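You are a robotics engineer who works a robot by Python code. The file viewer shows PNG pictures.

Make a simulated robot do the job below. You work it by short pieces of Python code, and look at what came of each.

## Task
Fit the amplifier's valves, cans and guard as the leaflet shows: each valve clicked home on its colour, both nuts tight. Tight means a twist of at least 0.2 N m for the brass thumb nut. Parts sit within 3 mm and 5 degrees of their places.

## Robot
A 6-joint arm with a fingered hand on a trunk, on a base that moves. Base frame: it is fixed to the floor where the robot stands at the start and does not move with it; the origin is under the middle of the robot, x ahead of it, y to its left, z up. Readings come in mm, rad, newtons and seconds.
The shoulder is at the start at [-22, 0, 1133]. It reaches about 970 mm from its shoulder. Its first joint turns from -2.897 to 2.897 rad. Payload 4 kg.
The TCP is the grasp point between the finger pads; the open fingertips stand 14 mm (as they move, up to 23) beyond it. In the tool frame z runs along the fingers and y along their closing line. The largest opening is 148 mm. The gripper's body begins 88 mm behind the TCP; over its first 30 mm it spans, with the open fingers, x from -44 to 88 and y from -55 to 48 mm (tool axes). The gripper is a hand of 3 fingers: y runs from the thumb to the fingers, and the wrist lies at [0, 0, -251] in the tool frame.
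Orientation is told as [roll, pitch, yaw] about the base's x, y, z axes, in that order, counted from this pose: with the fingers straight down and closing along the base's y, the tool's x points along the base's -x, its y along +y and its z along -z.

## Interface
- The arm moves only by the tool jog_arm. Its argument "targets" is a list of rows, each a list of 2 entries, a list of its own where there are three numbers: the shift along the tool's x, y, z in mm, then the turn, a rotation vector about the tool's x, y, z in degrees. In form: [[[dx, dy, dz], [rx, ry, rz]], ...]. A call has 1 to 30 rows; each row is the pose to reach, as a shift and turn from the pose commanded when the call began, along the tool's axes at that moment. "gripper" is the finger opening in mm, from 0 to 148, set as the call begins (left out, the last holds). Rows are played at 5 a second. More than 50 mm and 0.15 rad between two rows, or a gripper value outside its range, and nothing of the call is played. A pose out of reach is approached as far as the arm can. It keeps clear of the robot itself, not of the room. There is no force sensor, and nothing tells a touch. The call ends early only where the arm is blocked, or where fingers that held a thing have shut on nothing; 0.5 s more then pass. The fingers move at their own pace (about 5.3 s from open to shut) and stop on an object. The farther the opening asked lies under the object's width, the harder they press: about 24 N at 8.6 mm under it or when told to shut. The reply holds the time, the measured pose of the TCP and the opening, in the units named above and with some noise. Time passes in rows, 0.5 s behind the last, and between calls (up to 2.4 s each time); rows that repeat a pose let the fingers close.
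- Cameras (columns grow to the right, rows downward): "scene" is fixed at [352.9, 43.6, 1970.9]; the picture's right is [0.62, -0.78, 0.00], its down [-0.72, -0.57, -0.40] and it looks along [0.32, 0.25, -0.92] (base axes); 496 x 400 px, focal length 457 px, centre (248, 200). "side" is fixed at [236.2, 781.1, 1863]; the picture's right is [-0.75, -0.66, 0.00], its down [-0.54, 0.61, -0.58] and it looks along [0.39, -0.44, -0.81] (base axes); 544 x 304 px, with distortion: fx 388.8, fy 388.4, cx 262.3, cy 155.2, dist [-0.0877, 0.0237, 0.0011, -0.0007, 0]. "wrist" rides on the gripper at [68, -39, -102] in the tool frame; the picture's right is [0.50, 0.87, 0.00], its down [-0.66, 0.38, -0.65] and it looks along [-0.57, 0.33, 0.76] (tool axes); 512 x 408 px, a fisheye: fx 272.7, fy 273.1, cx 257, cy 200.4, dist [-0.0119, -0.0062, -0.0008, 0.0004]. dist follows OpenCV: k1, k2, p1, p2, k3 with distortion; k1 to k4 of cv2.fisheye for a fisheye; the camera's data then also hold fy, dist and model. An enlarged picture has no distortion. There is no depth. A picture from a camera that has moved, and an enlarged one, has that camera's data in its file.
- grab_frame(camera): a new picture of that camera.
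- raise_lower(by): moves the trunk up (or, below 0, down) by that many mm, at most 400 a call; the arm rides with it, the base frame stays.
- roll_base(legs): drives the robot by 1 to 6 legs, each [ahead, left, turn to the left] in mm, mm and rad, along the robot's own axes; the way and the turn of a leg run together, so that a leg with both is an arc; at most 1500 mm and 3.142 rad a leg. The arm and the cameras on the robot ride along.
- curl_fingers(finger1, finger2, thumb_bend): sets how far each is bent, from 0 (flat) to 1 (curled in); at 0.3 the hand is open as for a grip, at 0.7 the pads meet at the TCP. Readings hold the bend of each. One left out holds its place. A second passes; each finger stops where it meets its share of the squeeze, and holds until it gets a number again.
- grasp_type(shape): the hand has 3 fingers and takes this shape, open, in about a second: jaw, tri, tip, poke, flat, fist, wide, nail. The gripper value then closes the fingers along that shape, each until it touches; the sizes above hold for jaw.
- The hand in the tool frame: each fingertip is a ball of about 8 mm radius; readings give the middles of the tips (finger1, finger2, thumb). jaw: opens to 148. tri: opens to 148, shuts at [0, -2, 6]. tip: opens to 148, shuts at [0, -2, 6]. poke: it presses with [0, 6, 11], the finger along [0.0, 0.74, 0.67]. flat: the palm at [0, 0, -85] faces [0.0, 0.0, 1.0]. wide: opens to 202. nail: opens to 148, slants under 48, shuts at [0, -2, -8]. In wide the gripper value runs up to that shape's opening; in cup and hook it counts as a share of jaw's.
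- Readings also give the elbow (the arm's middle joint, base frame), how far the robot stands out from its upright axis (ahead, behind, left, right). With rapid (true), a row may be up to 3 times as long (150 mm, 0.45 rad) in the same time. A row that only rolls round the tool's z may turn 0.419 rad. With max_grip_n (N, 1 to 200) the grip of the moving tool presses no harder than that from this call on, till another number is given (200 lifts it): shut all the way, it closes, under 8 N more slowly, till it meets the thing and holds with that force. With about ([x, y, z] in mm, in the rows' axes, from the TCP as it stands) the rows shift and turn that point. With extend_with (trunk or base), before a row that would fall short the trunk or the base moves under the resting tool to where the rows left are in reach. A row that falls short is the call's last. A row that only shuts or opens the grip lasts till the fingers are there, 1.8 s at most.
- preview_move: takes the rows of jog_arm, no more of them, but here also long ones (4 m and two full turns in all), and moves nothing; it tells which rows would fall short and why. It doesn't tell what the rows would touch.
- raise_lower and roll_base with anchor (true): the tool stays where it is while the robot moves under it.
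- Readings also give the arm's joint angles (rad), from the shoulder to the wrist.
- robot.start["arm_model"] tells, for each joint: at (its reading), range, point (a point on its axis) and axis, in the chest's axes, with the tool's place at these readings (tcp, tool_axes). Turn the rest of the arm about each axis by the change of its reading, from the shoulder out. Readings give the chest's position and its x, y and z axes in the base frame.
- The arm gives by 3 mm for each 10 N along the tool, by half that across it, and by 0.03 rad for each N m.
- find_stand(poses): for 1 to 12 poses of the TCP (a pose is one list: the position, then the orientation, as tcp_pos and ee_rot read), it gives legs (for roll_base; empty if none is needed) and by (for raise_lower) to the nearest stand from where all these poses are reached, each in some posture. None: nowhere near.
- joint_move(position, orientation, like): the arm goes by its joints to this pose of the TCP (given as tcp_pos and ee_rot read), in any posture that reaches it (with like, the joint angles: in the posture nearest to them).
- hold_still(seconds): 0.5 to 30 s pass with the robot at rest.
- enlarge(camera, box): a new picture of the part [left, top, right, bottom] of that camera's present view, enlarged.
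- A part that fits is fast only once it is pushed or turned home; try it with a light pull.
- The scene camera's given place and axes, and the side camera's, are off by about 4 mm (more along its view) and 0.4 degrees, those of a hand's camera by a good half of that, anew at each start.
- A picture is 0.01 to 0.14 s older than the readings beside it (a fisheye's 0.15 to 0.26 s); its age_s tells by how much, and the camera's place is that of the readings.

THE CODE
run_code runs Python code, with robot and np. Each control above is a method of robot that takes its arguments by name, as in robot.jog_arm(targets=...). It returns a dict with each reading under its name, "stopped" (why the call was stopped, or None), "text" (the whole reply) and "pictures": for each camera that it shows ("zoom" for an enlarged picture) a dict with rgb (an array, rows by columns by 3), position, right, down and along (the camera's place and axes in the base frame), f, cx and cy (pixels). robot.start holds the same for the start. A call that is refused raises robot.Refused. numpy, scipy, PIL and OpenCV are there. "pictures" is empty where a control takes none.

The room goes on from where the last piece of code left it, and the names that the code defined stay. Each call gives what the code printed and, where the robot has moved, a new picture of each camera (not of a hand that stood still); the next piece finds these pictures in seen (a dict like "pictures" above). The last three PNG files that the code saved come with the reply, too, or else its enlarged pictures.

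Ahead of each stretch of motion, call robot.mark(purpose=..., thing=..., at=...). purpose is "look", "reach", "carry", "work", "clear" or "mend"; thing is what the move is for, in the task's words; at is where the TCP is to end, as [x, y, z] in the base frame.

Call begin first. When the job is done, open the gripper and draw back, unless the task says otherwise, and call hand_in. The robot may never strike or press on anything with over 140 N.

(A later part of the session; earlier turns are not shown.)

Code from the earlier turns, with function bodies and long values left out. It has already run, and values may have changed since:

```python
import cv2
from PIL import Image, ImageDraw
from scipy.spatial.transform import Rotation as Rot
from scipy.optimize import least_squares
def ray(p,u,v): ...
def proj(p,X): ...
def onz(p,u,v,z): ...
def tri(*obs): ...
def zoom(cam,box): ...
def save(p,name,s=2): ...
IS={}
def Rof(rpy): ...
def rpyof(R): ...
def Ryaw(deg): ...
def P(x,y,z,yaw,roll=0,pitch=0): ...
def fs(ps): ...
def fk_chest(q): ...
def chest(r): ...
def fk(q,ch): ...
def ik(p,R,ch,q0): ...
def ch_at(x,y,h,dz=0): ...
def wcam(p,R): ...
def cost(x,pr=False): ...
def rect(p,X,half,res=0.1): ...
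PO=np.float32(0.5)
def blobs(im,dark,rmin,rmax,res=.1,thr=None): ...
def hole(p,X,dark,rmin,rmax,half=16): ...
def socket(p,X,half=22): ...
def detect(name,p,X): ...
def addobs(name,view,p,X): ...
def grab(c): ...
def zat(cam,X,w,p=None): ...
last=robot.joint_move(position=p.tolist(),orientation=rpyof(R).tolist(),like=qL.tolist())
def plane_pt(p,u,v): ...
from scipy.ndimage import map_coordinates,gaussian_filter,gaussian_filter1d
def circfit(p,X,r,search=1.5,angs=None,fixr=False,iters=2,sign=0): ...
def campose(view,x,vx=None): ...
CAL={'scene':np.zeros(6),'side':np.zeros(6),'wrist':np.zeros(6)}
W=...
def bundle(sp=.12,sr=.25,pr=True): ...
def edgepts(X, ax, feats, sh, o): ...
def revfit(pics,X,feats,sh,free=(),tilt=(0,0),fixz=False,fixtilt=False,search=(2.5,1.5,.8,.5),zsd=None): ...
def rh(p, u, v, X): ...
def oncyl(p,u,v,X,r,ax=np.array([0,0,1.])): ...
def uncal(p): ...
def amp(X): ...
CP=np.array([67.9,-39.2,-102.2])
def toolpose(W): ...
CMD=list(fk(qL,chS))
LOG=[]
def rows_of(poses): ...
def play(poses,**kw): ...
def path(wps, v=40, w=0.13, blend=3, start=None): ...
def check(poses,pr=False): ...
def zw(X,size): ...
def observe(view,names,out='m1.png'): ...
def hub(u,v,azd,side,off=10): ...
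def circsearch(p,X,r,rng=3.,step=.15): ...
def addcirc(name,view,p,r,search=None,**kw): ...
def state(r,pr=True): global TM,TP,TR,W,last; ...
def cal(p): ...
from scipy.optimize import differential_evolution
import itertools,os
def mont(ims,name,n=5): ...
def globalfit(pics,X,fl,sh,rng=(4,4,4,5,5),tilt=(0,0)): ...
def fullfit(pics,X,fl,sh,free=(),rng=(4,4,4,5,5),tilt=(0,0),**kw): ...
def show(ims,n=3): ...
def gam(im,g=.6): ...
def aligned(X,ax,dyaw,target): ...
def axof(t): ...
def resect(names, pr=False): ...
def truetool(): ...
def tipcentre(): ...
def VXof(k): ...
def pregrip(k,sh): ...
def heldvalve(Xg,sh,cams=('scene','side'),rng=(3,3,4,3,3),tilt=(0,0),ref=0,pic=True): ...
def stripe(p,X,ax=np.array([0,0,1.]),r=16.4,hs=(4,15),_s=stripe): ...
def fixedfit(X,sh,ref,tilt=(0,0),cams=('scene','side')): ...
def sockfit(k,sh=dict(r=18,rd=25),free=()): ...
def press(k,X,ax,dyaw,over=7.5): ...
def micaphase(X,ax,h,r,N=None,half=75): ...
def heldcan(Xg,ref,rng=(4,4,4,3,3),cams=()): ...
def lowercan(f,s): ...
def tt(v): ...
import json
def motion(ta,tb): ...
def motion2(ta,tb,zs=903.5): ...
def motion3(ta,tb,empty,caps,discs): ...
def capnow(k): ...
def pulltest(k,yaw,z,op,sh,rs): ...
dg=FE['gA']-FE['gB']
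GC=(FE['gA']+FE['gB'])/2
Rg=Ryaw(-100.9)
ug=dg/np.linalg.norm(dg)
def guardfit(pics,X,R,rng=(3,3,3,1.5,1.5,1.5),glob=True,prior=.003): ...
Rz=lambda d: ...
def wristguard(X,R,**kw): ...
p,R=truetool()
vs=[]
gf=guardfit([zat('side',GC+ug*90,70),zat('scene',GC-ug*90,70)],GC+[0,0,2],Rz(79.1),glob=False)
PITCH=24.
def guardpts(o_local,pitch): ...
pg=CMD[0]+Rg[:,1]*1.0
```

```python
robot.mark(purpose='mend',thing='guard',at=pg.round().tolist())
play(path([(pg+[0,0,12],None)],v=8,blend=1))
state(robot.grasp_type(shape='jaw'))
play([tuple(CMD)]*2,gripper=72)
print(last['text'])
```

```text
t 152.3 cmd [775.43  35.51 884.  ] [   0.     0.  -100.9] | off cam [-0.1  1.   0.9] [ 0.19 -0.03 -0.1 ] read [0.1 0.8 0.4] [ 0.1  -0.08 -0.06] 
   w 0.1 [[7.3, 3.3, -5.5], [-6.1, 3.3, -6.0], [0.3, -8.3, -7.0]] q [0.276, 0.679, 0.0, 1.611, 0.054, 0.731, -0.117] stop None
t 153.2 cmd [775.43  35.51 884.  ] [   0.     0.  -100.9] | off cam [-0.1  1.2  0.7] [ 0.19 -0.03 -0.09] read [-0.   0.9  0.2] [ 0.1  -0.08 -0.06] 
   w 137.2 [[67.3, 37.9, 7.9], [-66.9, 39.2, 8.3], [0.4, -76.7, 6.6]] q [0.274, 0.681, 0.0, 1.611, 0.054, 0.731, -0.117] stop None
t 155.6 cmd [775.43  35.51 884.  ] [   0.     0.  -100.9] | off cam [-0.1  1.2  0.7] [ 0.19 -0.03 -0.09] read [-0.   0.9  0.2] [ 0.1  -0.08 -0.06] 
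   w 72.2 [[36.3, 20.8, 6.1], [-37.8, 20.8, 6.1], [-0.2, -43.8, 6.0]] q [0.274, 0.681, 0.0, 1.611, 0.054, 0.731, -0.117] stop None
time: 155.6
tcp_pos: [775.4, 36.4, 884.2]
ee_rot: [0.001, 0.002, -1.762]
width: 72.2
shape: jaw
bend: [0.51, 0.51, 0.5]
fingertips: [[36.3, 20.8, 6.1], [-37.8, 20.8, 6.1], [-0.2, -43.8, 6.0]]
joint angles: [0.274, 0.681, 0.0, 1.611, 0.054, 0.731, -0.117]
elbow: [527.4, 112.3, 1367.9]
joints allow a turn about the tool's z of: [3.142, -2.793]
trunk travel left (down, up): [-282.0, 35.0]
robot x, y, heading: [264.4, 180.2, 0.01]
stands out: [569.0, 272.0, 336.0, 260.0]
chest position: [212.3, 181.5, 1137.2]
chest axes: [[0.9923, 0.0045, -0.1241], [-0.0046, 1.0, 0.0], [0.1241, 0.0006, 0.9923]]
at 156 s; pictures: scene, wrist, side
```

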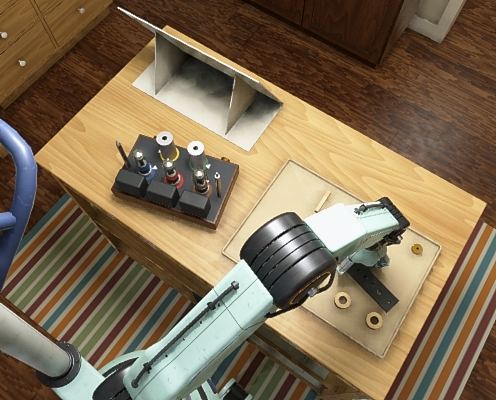

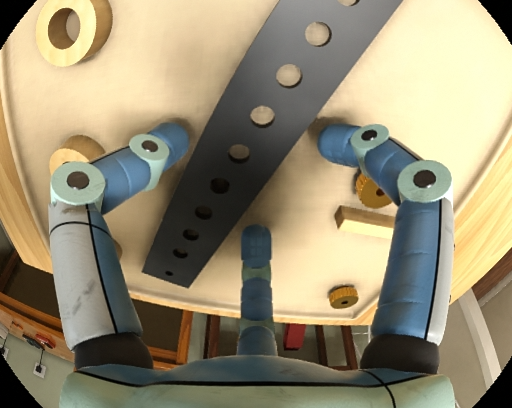

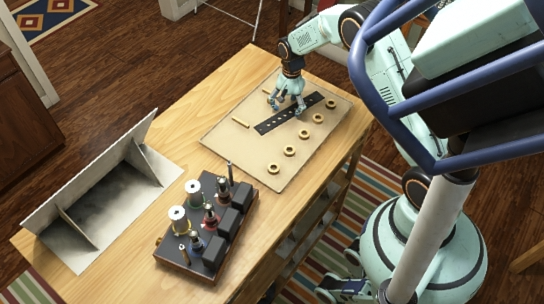

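```python
pg=CMD[0]-Rg[:,1]*.6;pg[2]=870.8
robot.mark(purpose='reach',thing='guard',at=pg.round().tolist())
play(path([(pg,None)],v=6,blend=1))
gw=wristguard(GC+[0,0,4],Rz(79.1),rng=(3,3,3,2,2,2))
play([tuple(CMD)]*3,gripper=53,max_grip_n=16)
gw=wristguard(GC+[0,0,4],Rz(79.1),rng=(4,4,3,4,3,3));print(last['bend'])
```

```text
t 156.8 cmd [774.84  35.62 870.8 ] [   0.     0.  -100.9] | off cam [1.6 0.3 3.2] [ 0.14 -0.29  0.02] read [-0.1 -0.8  2.6] [ 0.01 -0.24  0.  ] 
   w 72.5 [[37.5, 21.4, 6.3], [-36.7, 22.4, 5.1], [-0.2, -43.8, 6.0]] q [0.276, 0.7, 0.0, 1.614, 0.056, 0.703, -0.12] stop None
guard [765.85  38.2  866.32] yaw,pitch,roll [79.2  -0.05  0.05] [0.82, 0.82, 0.81, 0.82]
in tool [  0.26 -10.83   7.68] [ 0.31 -0.15 -0.09]
t 158.9 cmd [774.84  35.62 870.8 ] [   0.     0.  -100.9] | off cam [ 0.2 -0.2  3. ] [ 0.17  0.14 -0.12] read [0.8 0.1 1.9] [ 0.03  0.17 -0.17] 
   w 52.1 [[26.0, 16.3, 5.5], [-28.1, 16.4, 5.4], [-0.6, -29.6, 3.4]] q [0.274, 0.702, 0.0, 1.607, 0.054, 0.716, -0.117] stop None
guard [764.6   37.07 865.27] yaw,pitch,roll [79.45 -0.02  0.25] [0.79, 0.77, 0.79, 0.81]
in tool [ -0.43 -10.53   8.59] [ 0.08 -0.12 -0.47]
[0.58, 0.57, 0.56]
at 159 s; pictures: scene, wrist, side, v061.png, v062.png
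```

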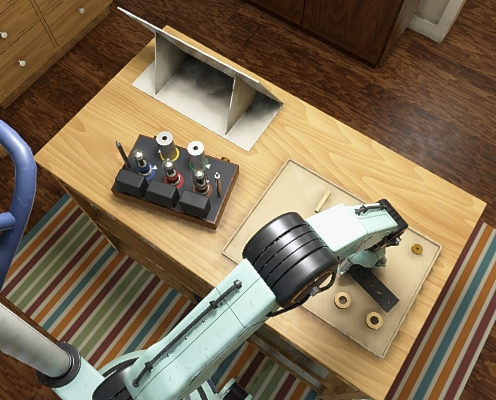

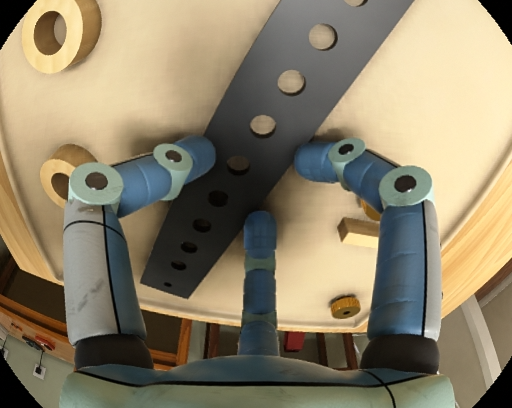

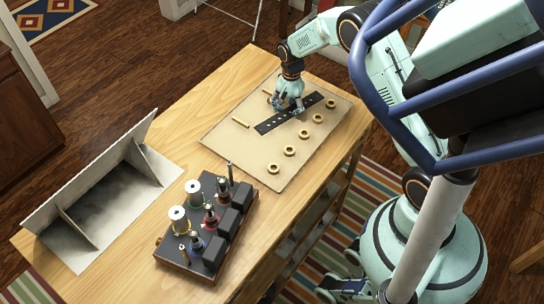

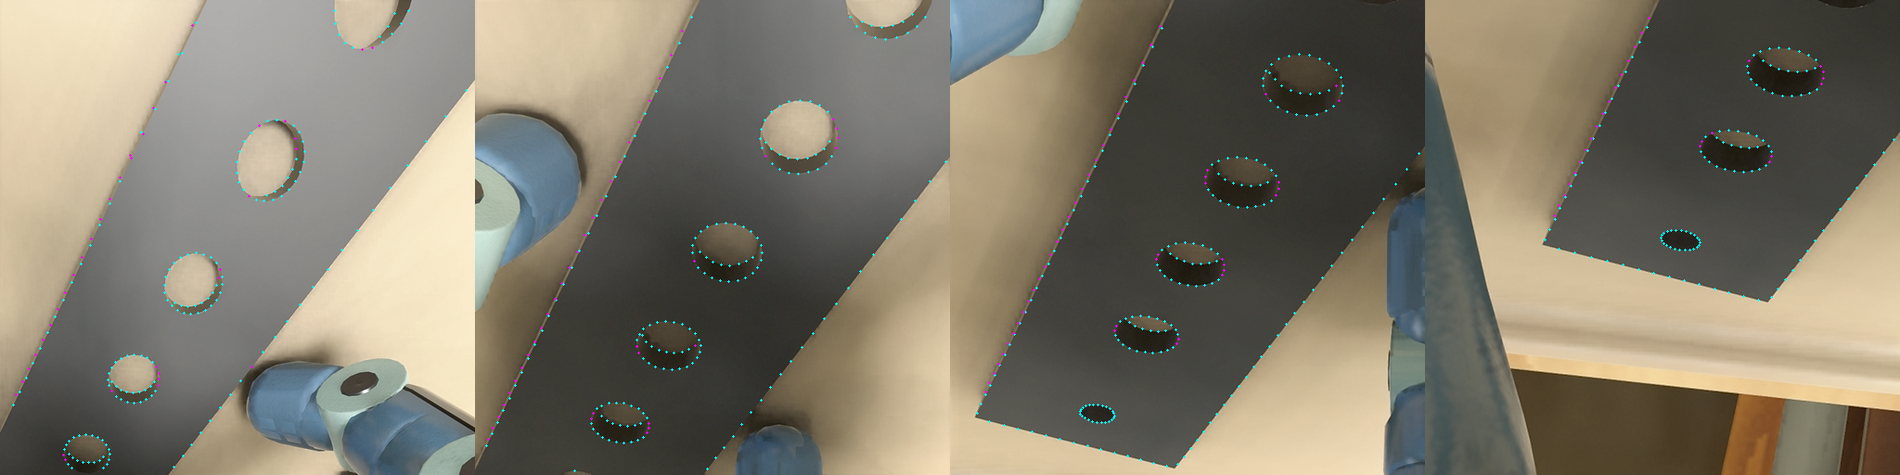

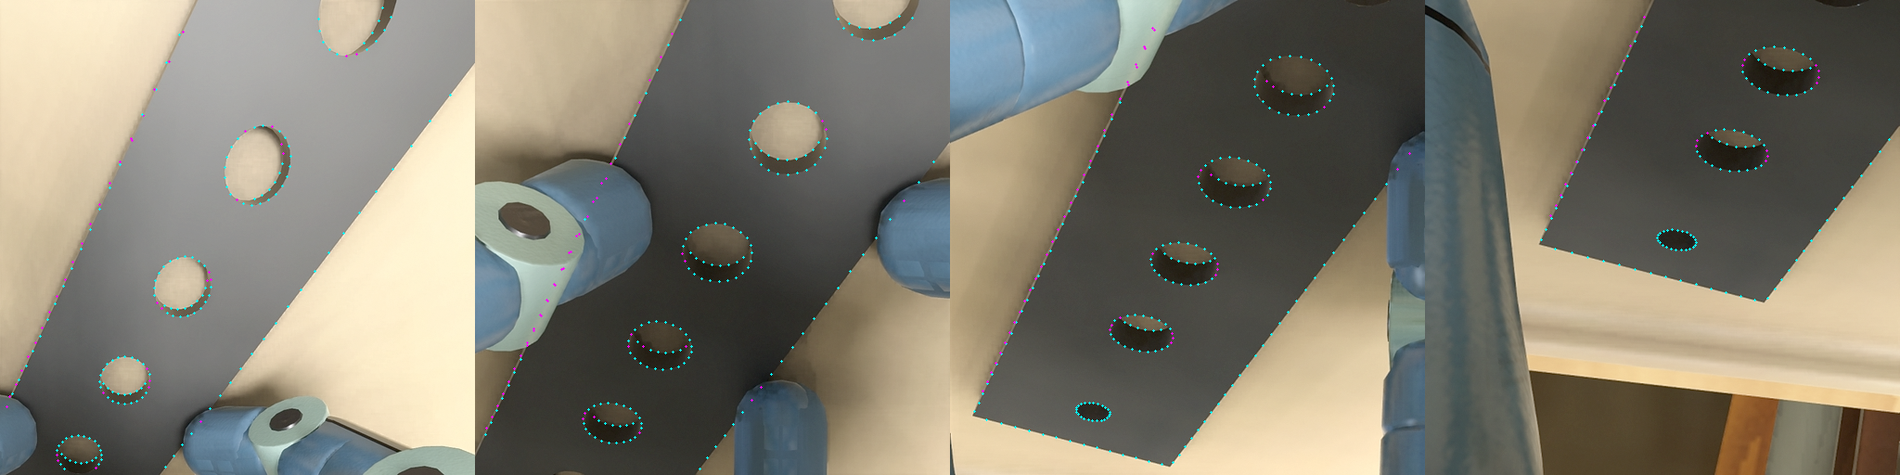

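```python
robot.mark(purpose='mend',thing='guard',at=pg.round().tolist())
play([(pg+[0,0,3.5],CMD[1])]*2,gripper=66)
pg2=pg-Rg[:,1]*.9
play(path([([*pg2[:2],874],None,1),([*pg2[:2],864.5],None)],v=3,blend=1))
gw=wristguard(GC+[0,0,4],Rz(79.3),rng=(3,3,3,2,2,2));print(last['bend'])
```

```text
t 159.8 cmd [774.84  35.62 874.3 ] [   0.     0.  -100.9] | off cam [ 0.1  0.1 -0.3] [ 0.16  0.07 -0.1 ] read [ 0.6  0.4 -1.4] [ 0.03  0.17 -0.06] 
   w 66.7 [[34.7, 20.1, 5.8], [-35.4, 19.3, 5.7], [0.0, -41.2, 5.2]] q [0.274, 0.698, 0.0, 1.611, 0.054, 0.714, -0.117] stop None
t 161.4 cmd [773.96  35.79 864.5 ] [   0.     0.  -100.9] | off cam [0.2 0.1 9.4] [ 0.09 -0.01 -0.1 ] read [-0.6  1.1  7.2] [ 0.01  0.06 -0.06] 
   w 65.9 [[35.3, 21.6, 4.7], [-34.2, 21.4, 5.0], [0.0, -41.2, 6.1]] q [0.274, 0.7, 0.0, 1.614, 0.054, 0.707, -0.117] stop None
guard [765.48  37.29 866.2 ] yaw,pitch,roll [79.47 -0.03  0.15] [0.82, 0.79, 0.8, 0.83]
in tool [-0.34 -8.76  7.68] [ 0.14 -0.07 -0.47]
[0.52, 0.52, 0.52]
at 161 s; pictures: scene, wrist, side, v063.png
```

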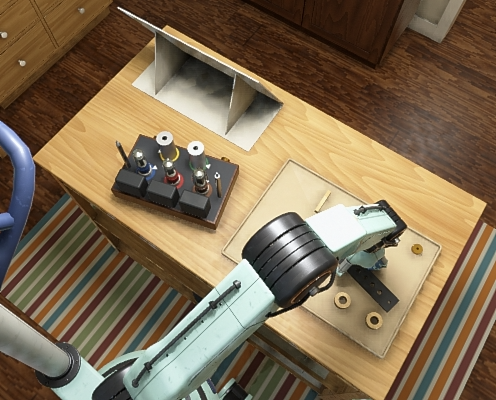

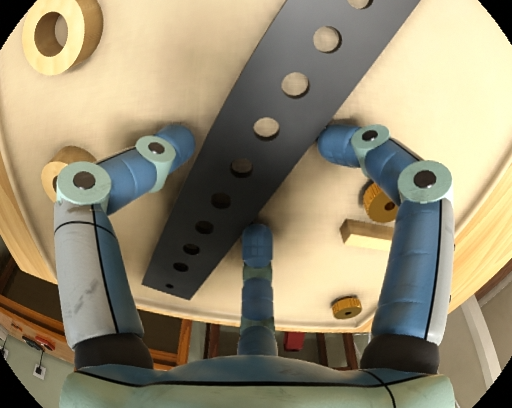

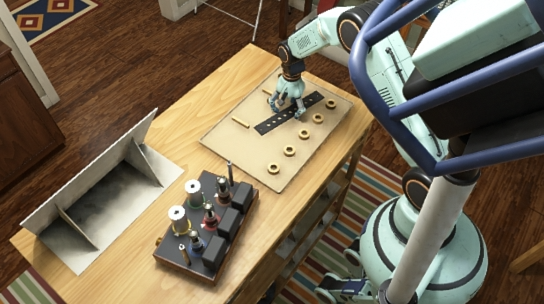

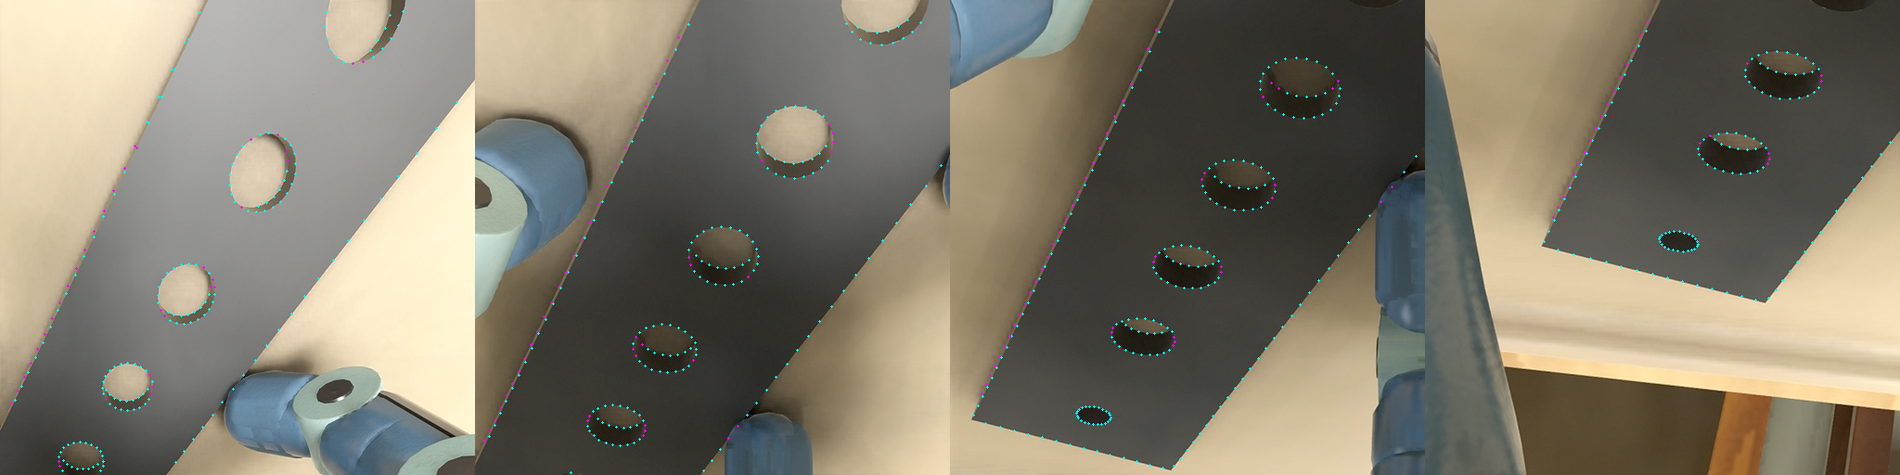

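```python
def loadpic(n):
    j=json.load(open('pics/'+n+'.json'));d={k:(np.array(v) if isinstance(v,list) else v) for k,v in j.items()};d['rgb']=np.array(Image.open('pics/'+n+'.png').convert('RGB'));return d
def balls(pic,tips,r=8):
    p,R=toolpose(pic);o,A=campose(pic,CAL['wrist']);c=dict(pic,position=o,right=A[:,0],down=A[:,1],along=A[:,2]);im=gam(pic['rgb'],.7)
    for t in tips:
        X=p+R@np.array(t);d=X-o;d/=np.linalg.norm(d);e1=np.cross(d,[1,0,0]);e1/=np.linalg.norm(e1);e2=np.cross(d,e1);a=np.radians(np.arange(0,360,10))[:,None]
        for u in proj(c,np.r_[[X],X+r*(np.cos(a)*e1+np.sin(a)*e2)]): cv2.circle(im,(int(u[0]),int(u[1])),1,(255,255,0),-1)
    return im
Ls={L[0]:L for L in LOG};zz=[x[:-5] for x in sorted(os.listdir('pics')) if x.endswith('zoom.json')]
def zooms_at(t):
    o=[]
    for n in zz:
        j=json.load(open('pics/'+n+'.json'))
        if np.linalg.norm(np.array(j['position'])-(Ls[t][3]+Ls[t][4]@CP))<.05:o.append(n)
    return o
n1=zooms_at(158.9);n2=zooms_at(161.4);n3=zooms_at(136.6);print(n1,n2,n3)
p,R=truetool()
show([balls(loadpic(n1[1]),[[26.0,16.3,5.5],[-28.1,16.4,5.4],[-0.6,-29.6,3.4]]),balls(zw(p+R@[0,-12,6],110),last['fingertips']),balls(loadpic(n3[-1]),[[21.7,12.1,6.3],[-22.8,13.5,4.7],[0.0,-24.2,6.4]])])
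show([cv2.resize(gam(zat('side',p+R@np.array(last['fingertips'][i]),30)['rgb'],.7),None,fx=1.4,fy=1.4) for i in(0,2)])
```

```text
['651_zoom', '652_zoom', '653_zoom', '654_zoom'] ['660_zoom', '661_zoom', '662_zoom', '663_zoom'] ['586_zoom', '587_zoom', '588_zoom', '589_zoom', '590_zoom', '591_zoom', '592_zoom']
at 161 s; pictures: v064.png, v065.png
```

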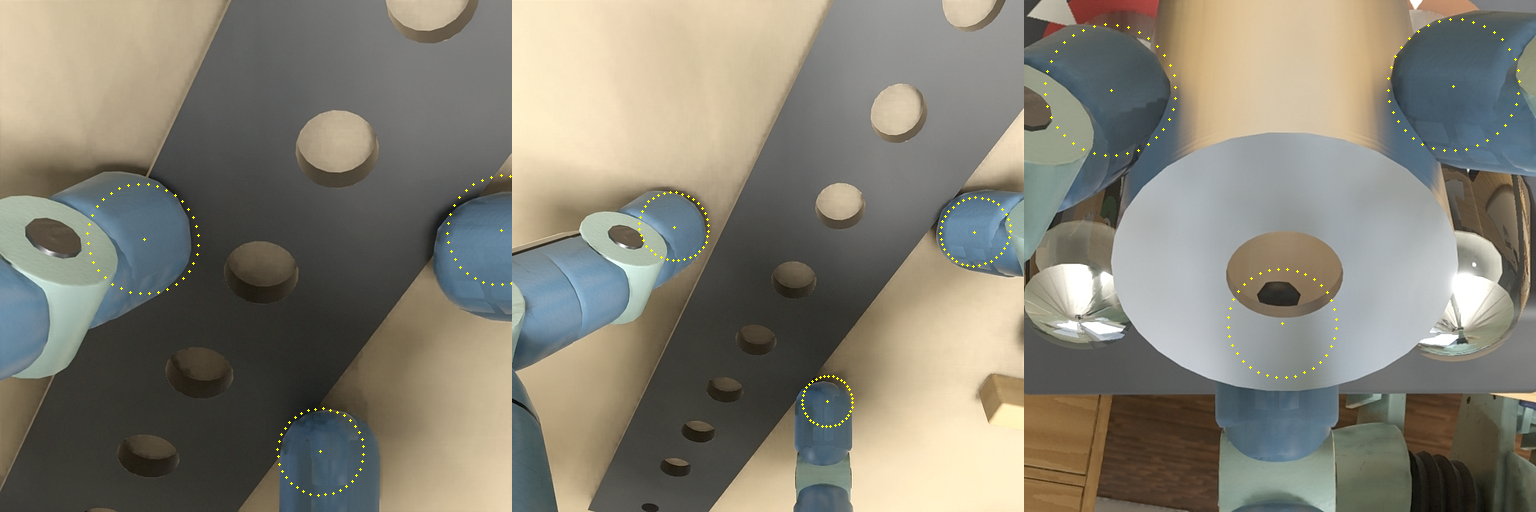

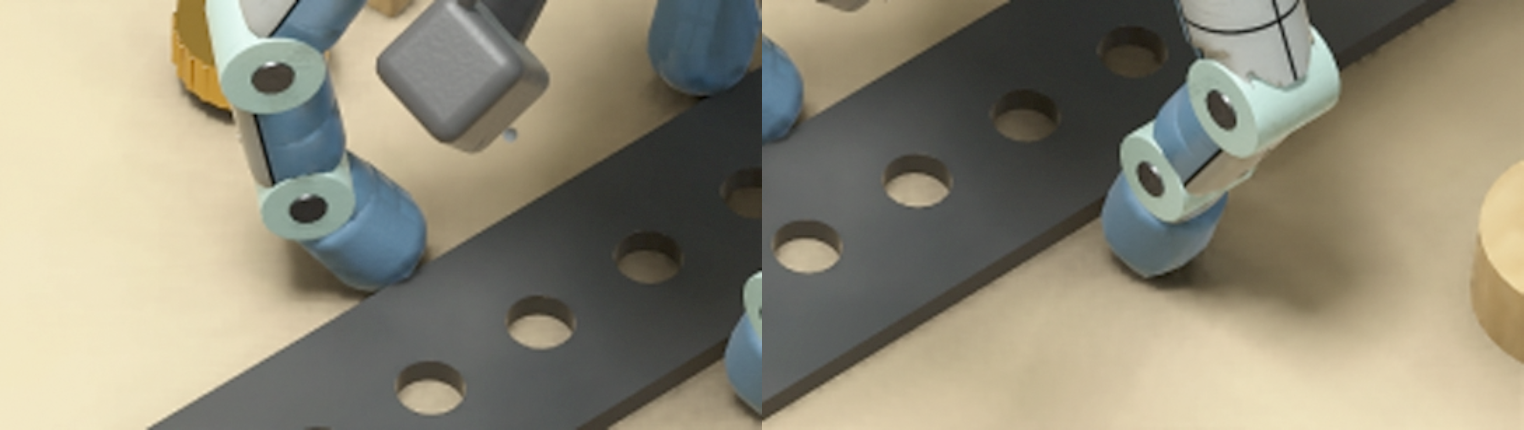

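```python
pg3=pg2+Rg[:,1]*.7;pg3[2]=870.0
robot.mark(purpose='reach',thing='guard',at=pg3.round().tolist())
play([(pg3-[0,0,2],CMD[1]),(pg3,CMD[1]),(pg3,CMD[1])],gripper=59,max_grip_n=6)
gw=wristguard(GC+[0,0,4],Rz(79.3),rng=(3,3,3,2,2,2));print(last['bend'])
def pen(g):
    for t in last['fingertips']:
        l=g['Rt'].T@(np.array(t)-g['Xt']);print(' tip: along %.1f out %.1f above top %.1f dist %.1f'%(l[0],abs(l[1])-22,l[2],np.hypot(abs(l[1])-22,max(l[2],0))))
pen(gw)
```

```text
t 162.3 cmd [774.65  35.66 870.  ] [   0.     0.  -100.9] | off cam [ 0.4 -0.   2.4] [ 0.13  0.   -0.01] read [0.3 0.9 3.3] [ 0.01  0.06 -0.06] 
   w 55.7 [[29.7, 18.2, 4.9], [-28.4, 17.8, 5.2], [0.1, -36.3, 5.9]] q [0.274, 0.7, 0.0, 1.614, 0.054, 0.709, -0.117] stop None
guard [765.64  37.33 865.26] yaw,pitch,roll [79.54  0.01  0.13] [0.81, 0.76, 0.8, 0.82]
in tool [-0.13 -9.54  7.18] [ 0.1  -0.13 -0.45]
[0.56, 0.56, 0.55]
 tip: along 29.6 out 6.0 above top 2.4 dist 6.4
 tip: along -28.5 out 5.1 above top 2.0 dist 5.5
 tip: along 0.4 out 4.8 above top 1.2 dist 4.9
at 162 s; pictures: scene, wrist, side, v066.png
```

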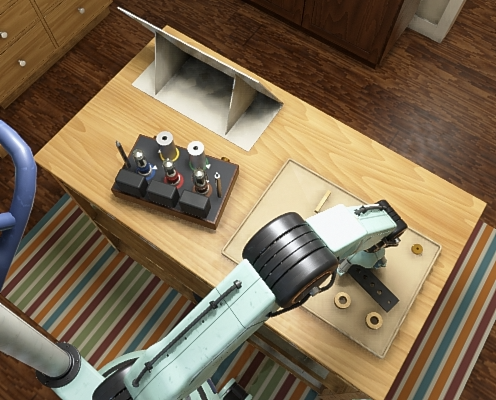

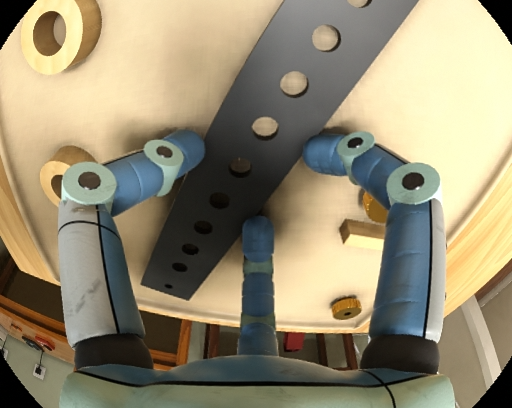

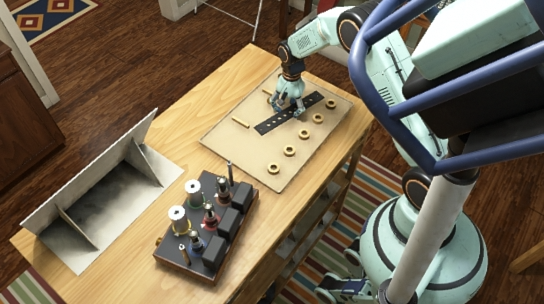

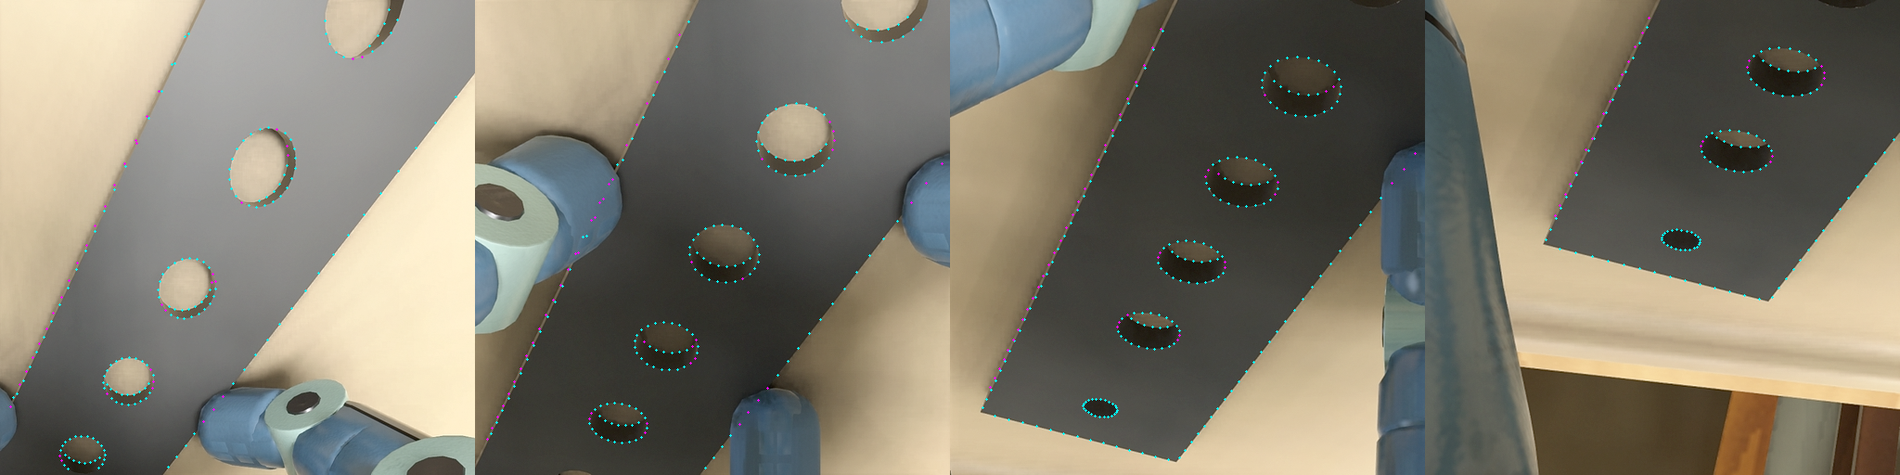

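```python
robot.mark(purpose='carry',thing='guard',at=[658,524,1028])
play(path([(pg3+[0,0,14],None)],v=4,blend=1))
gw=wristguard(TP+TR@gw['Xt'],Rz(79.5),rng=(3,3,6,6,4,2));pen(gw);print(last['bend'])
```

```text
t 163.5 cmd [774.65  35.66 884.  ] [   0.     0.  -100.9] | off cam [-1.2 -0.8  0.9] [ 0.15 -0.03 -0.07] read [-0.9 -0.5 -0.9] [ 0.01  0.06 -0.06] 
   w 58.7 [[31.5, 17.5, 6.3], [-31.3, 18.6, 5.9], [-0.5, -37.0, 6.2]] q [0.276, 0.677, 0.0, 1.618, 0.054, 0.728, -0.119] stop None
guard [764.34  36.26 867.14] yaw,pitch,roll [79.48 -0.02  0.06] [0.8, 0.78, 0.8, 0.78]
in tool [-0.39 -9.18 17.77] [ 0.07 -0.13 -0.45]
 tip: along 31.7 out 4.9 above top 11.6 dist 12.6
 tip: along -31.2 out 5.5 above top 11.8 dist 13.1
 tip: along 0.1 out 5.8 above top 11.5 dist 12.9
[0.54, 0.54, 0.54]
at 164 s; pictures: scene, wrist, side, v067.png
```

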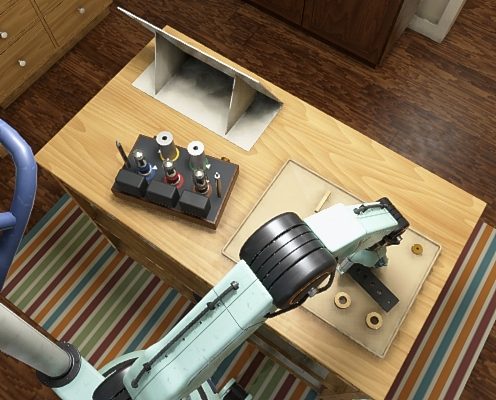

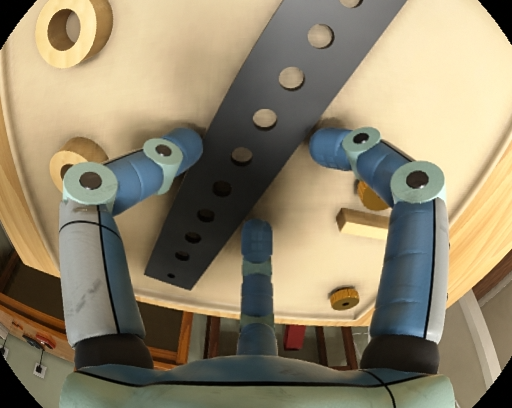

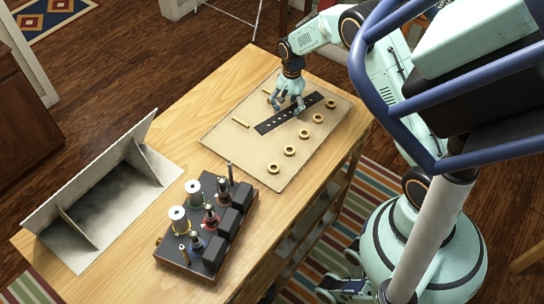

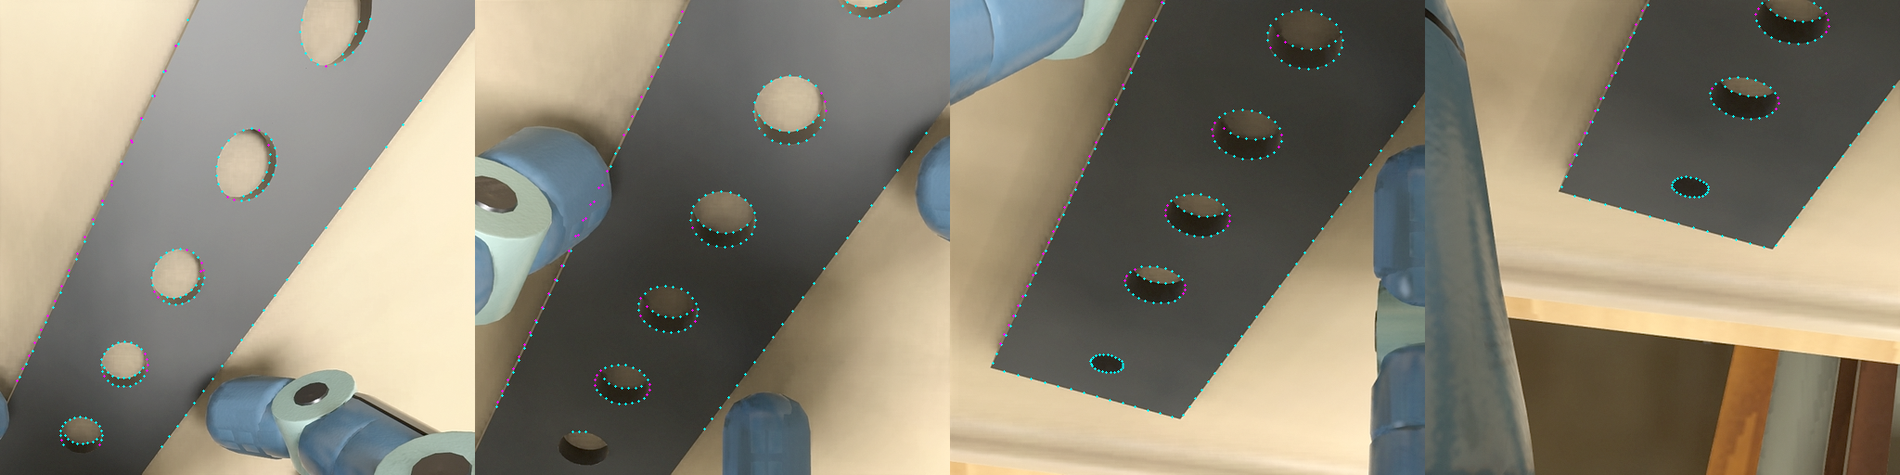

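```python
robot.mark(purpose='mend',thing='guard',at=pg3.round().tolist())
state(robot.curl_fingers(thumb_bend=0.49))
pg4=pg3+Rg[:,1]*2.4;pg4[2]=871.3
play(path([([*pg4[:2],881],None,3),(pg4,None)],v=5,blend=1),max_grip_n=10)
gw=wristguard(GC+[0,0,4],Rz(79.5),rng=(3,3,3,2,2,2));pen(gw)
state(robot.curl_fingers(thumb_bend=0.56))
gw=wristguard(GC+[0,0,4],Rz(79.5),rng=(4,4,3,3,2,2));pen(gw);print(last['bend'])
```

```text
t 164.4 cmd [774.65  35.66 884.  ] [   0.     0.  -100.9] | off cam [-1.2 -0.9  0.5] [ 0.16 -0.01 -0.08] read [-0.9 -0.6 -1.3] [ 0.01  0.06 -0.06] 
   w 57.4 [[31.5, 17.5, 6.3], [-31.3, 18.6, 5.9], [0.4, -46.4, 6.1]] q [0.276, 0.679, 0.0, 1.618, 0.054, 0.728, -0.119] stop None
t 165.7 cmd [777.    35.21 871.3 ] [   0.     0.  -100.9] | off cam [0.2 0.5 2.4] [ 0.08 -0.05  0.02] read [ 1.  -0.3  0.9] [ 0.05 -0.07  0.12] 
   w 57.3 [[31.5, 18.7, 6.6], [-31.3, 18.6, 5.9], [-1.0, -46.7, 6.1]] q [0.274, 0.705, 0.0, 1.604, 0.054, 0.714, -0.117] stop None
guard [764.75  37.67 865.42] yaw,pitch,roll [79.57  0.05 -0.01] [0.79, 0.9, 0.83, 0.93]
in tool [ -0.39 -12.58   8.28] [ 0.02 -0.14 -0.45]
 tip: along 31.6 out 9.5 above top 1.8 dist 9.7
 tip: along -31.2 out 8.9 above top 2.3 dist 9.2
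 tip: along -0.3 out 12.1 above top 2.2 dist 12.3
t 166.7 cmd [777.    35.21 871.3 ] [   0.     0.  -100.9] | off cam [-1.6  0.6  2.4] [0.13 0.19 0.05] read [-0.8  0.7  1.8] [0.12 0.03 0.06] 
   w 47.5 [[31.5, 19.8, 6.1], [-32.1, 20.5, 6.2], [0.1, -33.6, 5.3]] q [0.274, 0.703, 0.0, 1.604, 0.052, 0.717, -0.117] stop None
guard [767.83  37.29 865.69] yaw,pitch,roll [79.43 -0.03  0.3 ] [0.81, 0.76, 0.81, 0.81]
in tool [ 0.06 -7.68  8.09] [ 0.09 -0.07 -0.28]
 tip: along 31.3 out 5.6 above top 2.1 dist 6.0
 tip: along -32.3 out 6.0 above top 1.9 dist 6.3
 tip: along 0.2 out 3.9 above top 2.8 dist 4.8
[0.54, 0.54, 0.57]
at 167 s; pictures: scene, wrist, side, v068.png, v069.png
```

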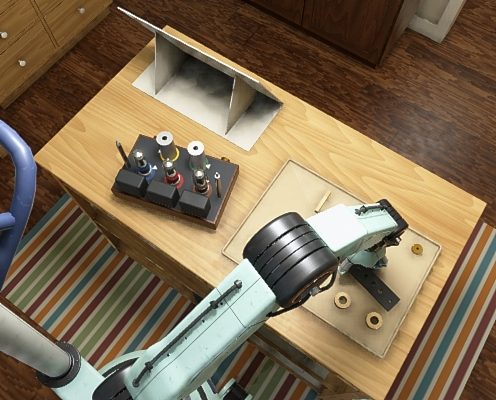

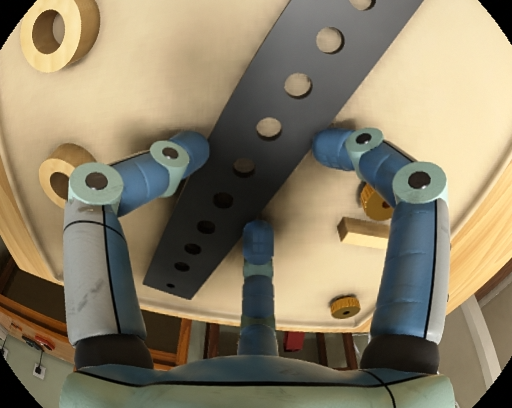

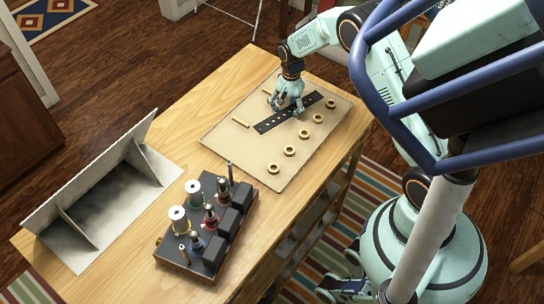

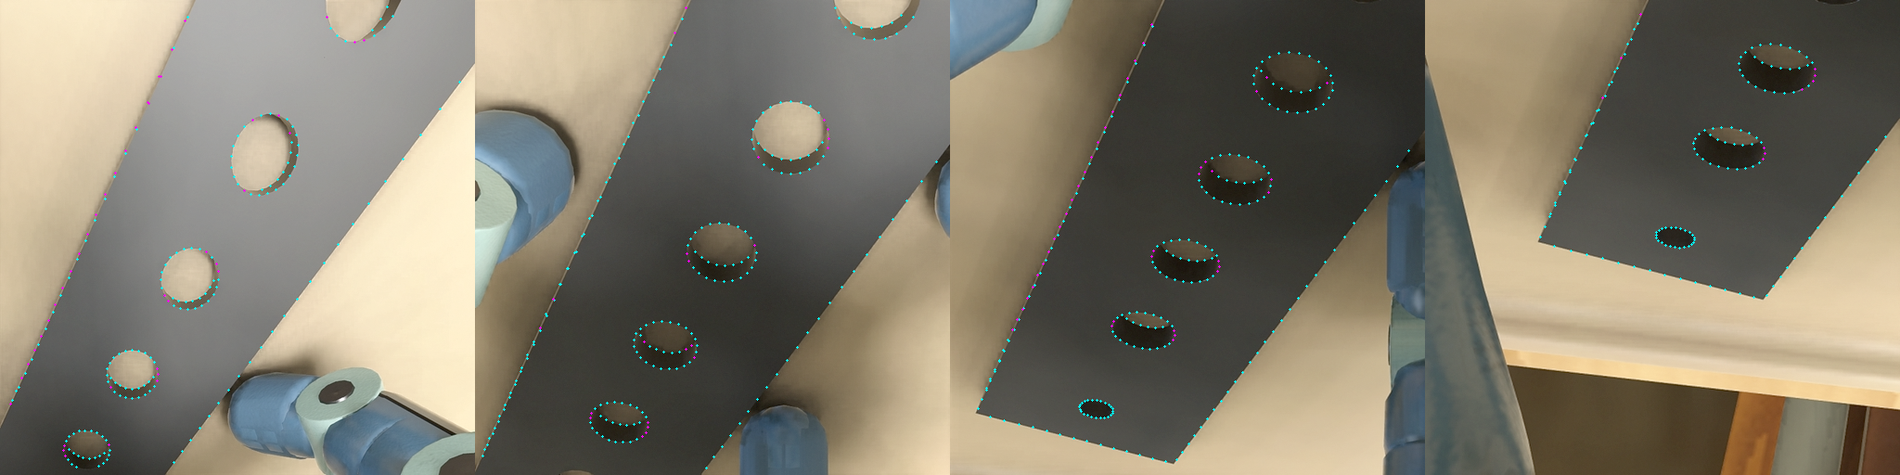

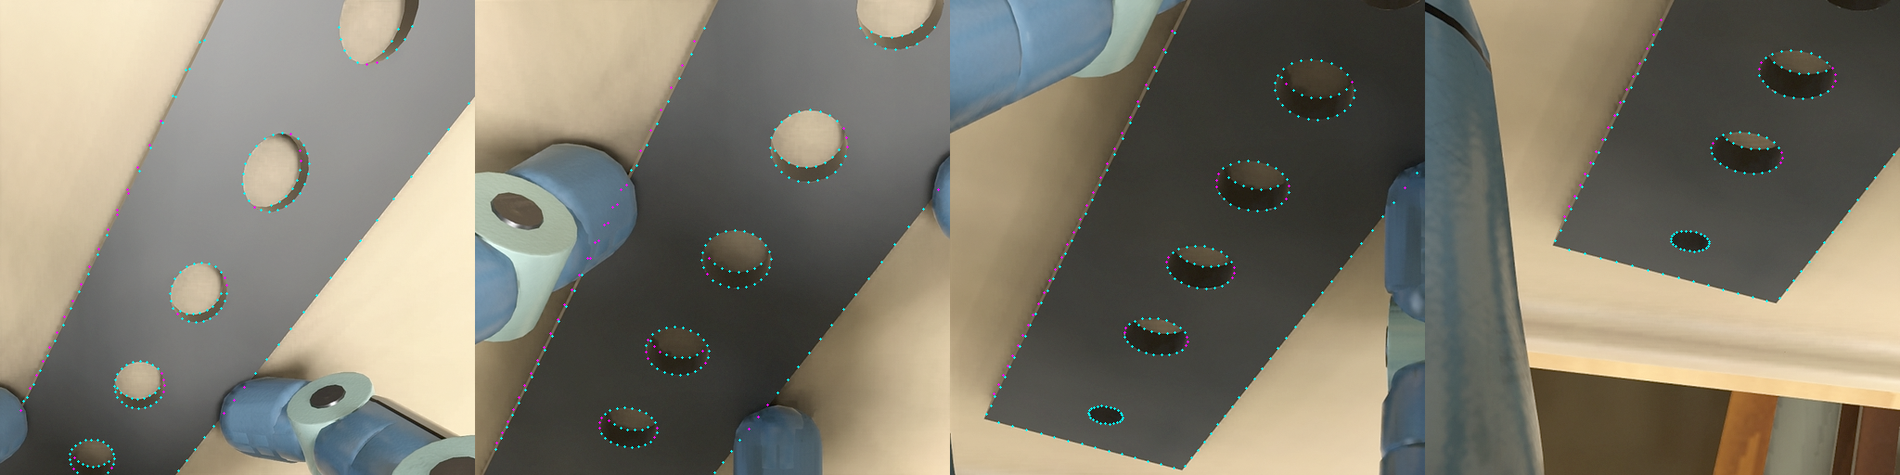

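```python
robot.mark(purpose='carry',thing='guard',at=[658,524,1028])
play(path([(pg4+[0,0,8],None)],v=2.5,blend=1))
gw=wristguard(TP+TR@gw['Xt']-[0,0,2],Rz(79.5),rng=(3,3,6,8,4,2));pen(gw);print(last['bend'])
```

```text
t 168.1 cmd [777.    35.21 879.3 ] [   0.     0.  -100.9] | off cam [0.1 0.  0.5] [ 0.13 -0.01 -0.07] read [-0.7  0.4 -0.3] [ 0.11 -0.02  0.06] 
   w 47.4 [[32.8, 18.8, 5.9], [-32.4, 18.7, 5.8], [0.2, -33.5, 5.5]] q [0.274, 0.693, 0.0, 1.604, 0.054, 0.726, -0.117] stop None
guard [769.29  36.4  866.26] yaw,pitch,roll [79.25 -0.01  0.06] [0.83, 0.8, 0.79, 0.81]
in tool [-0.36 -7.87 13.58] [ 0.05 -0.12 -0.22]
 tip: along 33.0 out 4.8 above top 7.8 dist 9.1
 tip: along -32.2 out 4.4 above top 7.7 dist 8.9
 tip: along 0.6 out 3.6 above top 8.1 dist 8.8
[0.54, 0.54, 0.56]
at 168 s; pictures: scene, wrist, side, v070.png
```

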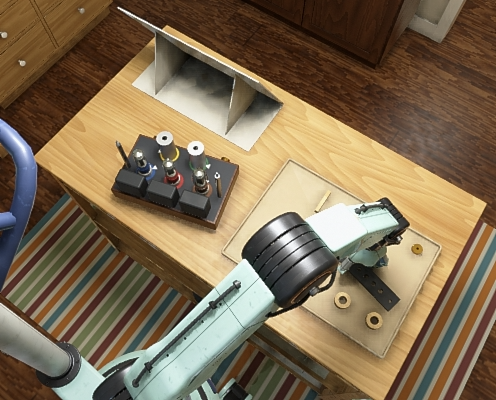

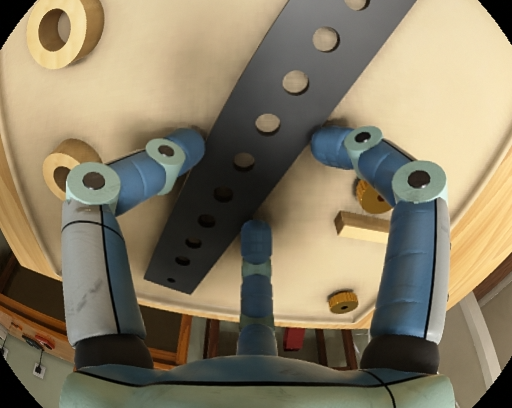

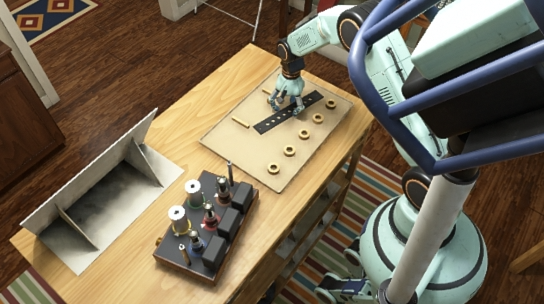

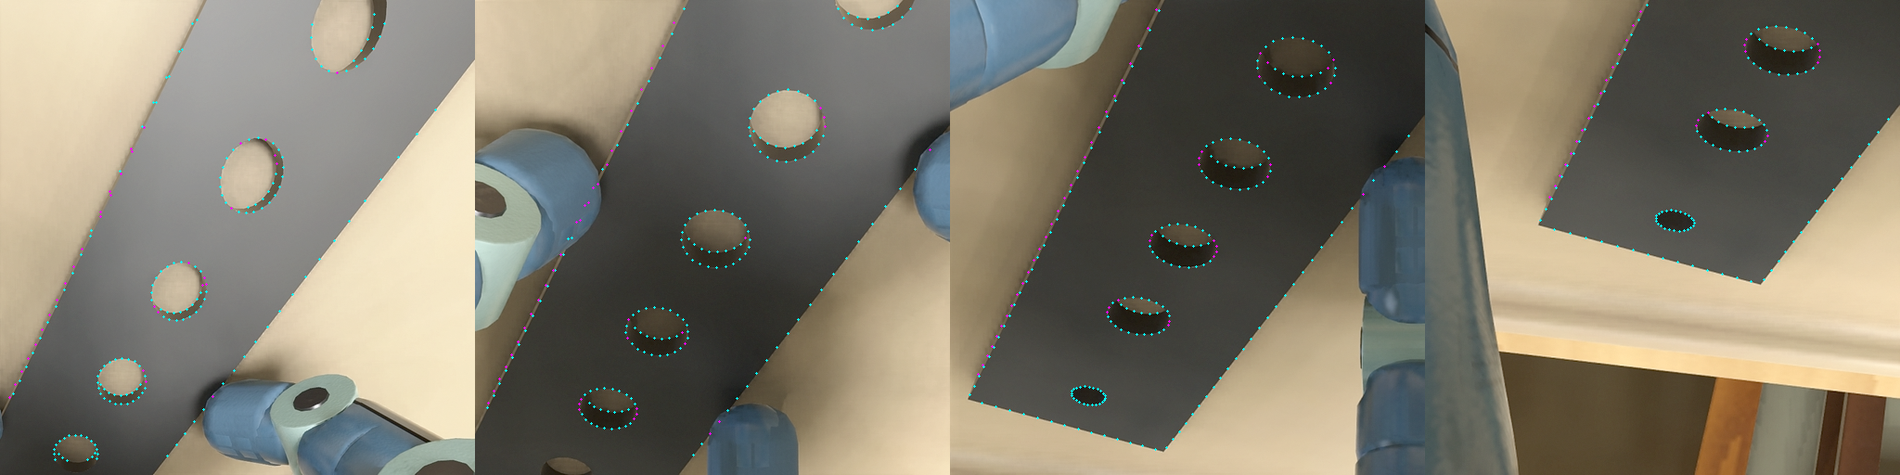

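```python
gf=guardfit([zat('side',GC+ug*90,70),zat('scene',GC-ug*90,70)],GC+[4,-1,3],Rz(79.25));G0=gf['X'].copy();gy=Rot.from_matrix(gf['R']).as_euler('ZYX',degrees=True)[0]
ux=Rz(gy)[:,0];uy=Rz(gy)[:,1]
TILT=8.5
Rn=Rot.from_rotvec(np.radians(TILT)*uy).as_matrix()@Ryaw(gy-180-30)
print('finger2 dir',Rn@[-.866,.5,0],'axis',ux)
def tcp_for(r,zt,h,along=-4):
    mid=np.array([.866*r/2,-r/4,zt]);return np.r_[G0[:2],859.05+h]+ux*along-Rn@mid
ph=tcp_for(34,-6,48);print(ph)
robot.mark(purpose='mend',thing='guard',at=tcp_for(34,-6,7).round().tolist())
play(path([(CMD[0]+[0,0,10],None,10),(ph,Rn)],v=20,blend=1.5))
state(robot.grasp_type(shape='nail'))
play([tuple(CMD)]*2,gripper=64)
play([(ph-[0,0,10],Rn)],gripper=56)
```

```text
guard [769.28  37.08 864.07] yaw,pitch,roll [79.24 -0.07  0.15] [0.75, 0.68]
finger2 dir [-0.185 -0.972  0.148] axis [0.187 0.982 0.   ]
[765.233  15.759 903.629]
t 170.0 cmd [765.23  15.76 903.63] [   4.27   -7.35 -131.04] | off cam [ 0.  -0.3  1.3] [ 0.09 -0.32  0.04] read [ 0.4 -0.5  1.5] [ 0.02 -0.27  0.14] 
   w 47.0 [[32.8, 18.8, 5.9], [-32.4, 18.7, 5.8], [0.2, -33.5, 5.5]] q [0.25, 0.63, 0.0, 1.646, -0.171, 0.738, 0.593] stop None
t 170.9 cmd [765.23  15.76 903.63] [   4.27   -7.35 -131.04] | off cam [ 0.4 -0.2  0.9] [ 0.08 -0.31  0.13] read [ 0.8 -0.4  1.2] [ 0.02 -0.27  0.25] 
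   w 140.9 [[69.8, 40.3, 7.3], [-70.2, 40.1, 6.9], [-0.4, -80.1, 6.6]] q [0.248, 0.632, 0.0, 1.644, -0.171, 0.738, 0.593] stop None
t 173.2 cmd [765.23  15.76 903.63] [   4.27   -7.35 -131.04] | off cam [ 0.4 -0.1  0.9] [ 0.08 -0.31  0.13] read [ 0.8 -0.4  1.1] [ 0.02 -0.27  0.25] 
   w 63.0 [[31.9, 17.3, 0.9], [-32.2, 17.9, 0.6], [0.8, -38.8, 2.1]] q [0.248, 0.632, 0.0, 1.644, -0.171, 0.738, 0.593] stop None
t 173.9 cmd [765.23  15.76 893.63] [   4.27   -7.35 -131.04] | off cam [1.  0.1 0.8] [ 0.08 -0.3   0.13] read [ 0.7 -0.3  0.7] [ 0.02 -0.27  0.25] 
   w 59.4 [[29.5, 17.1, -2.8], [-30.1, 17.8, -2.5], [0.2, -35.7, -2.6]] q [0.248, 0.649, 0.0, 1.646, -0.175, 0.721, 0.599] stop None
at 174 s; pictures: scene, wrist, side, 704_zoom.png, 705_zoom.png
```

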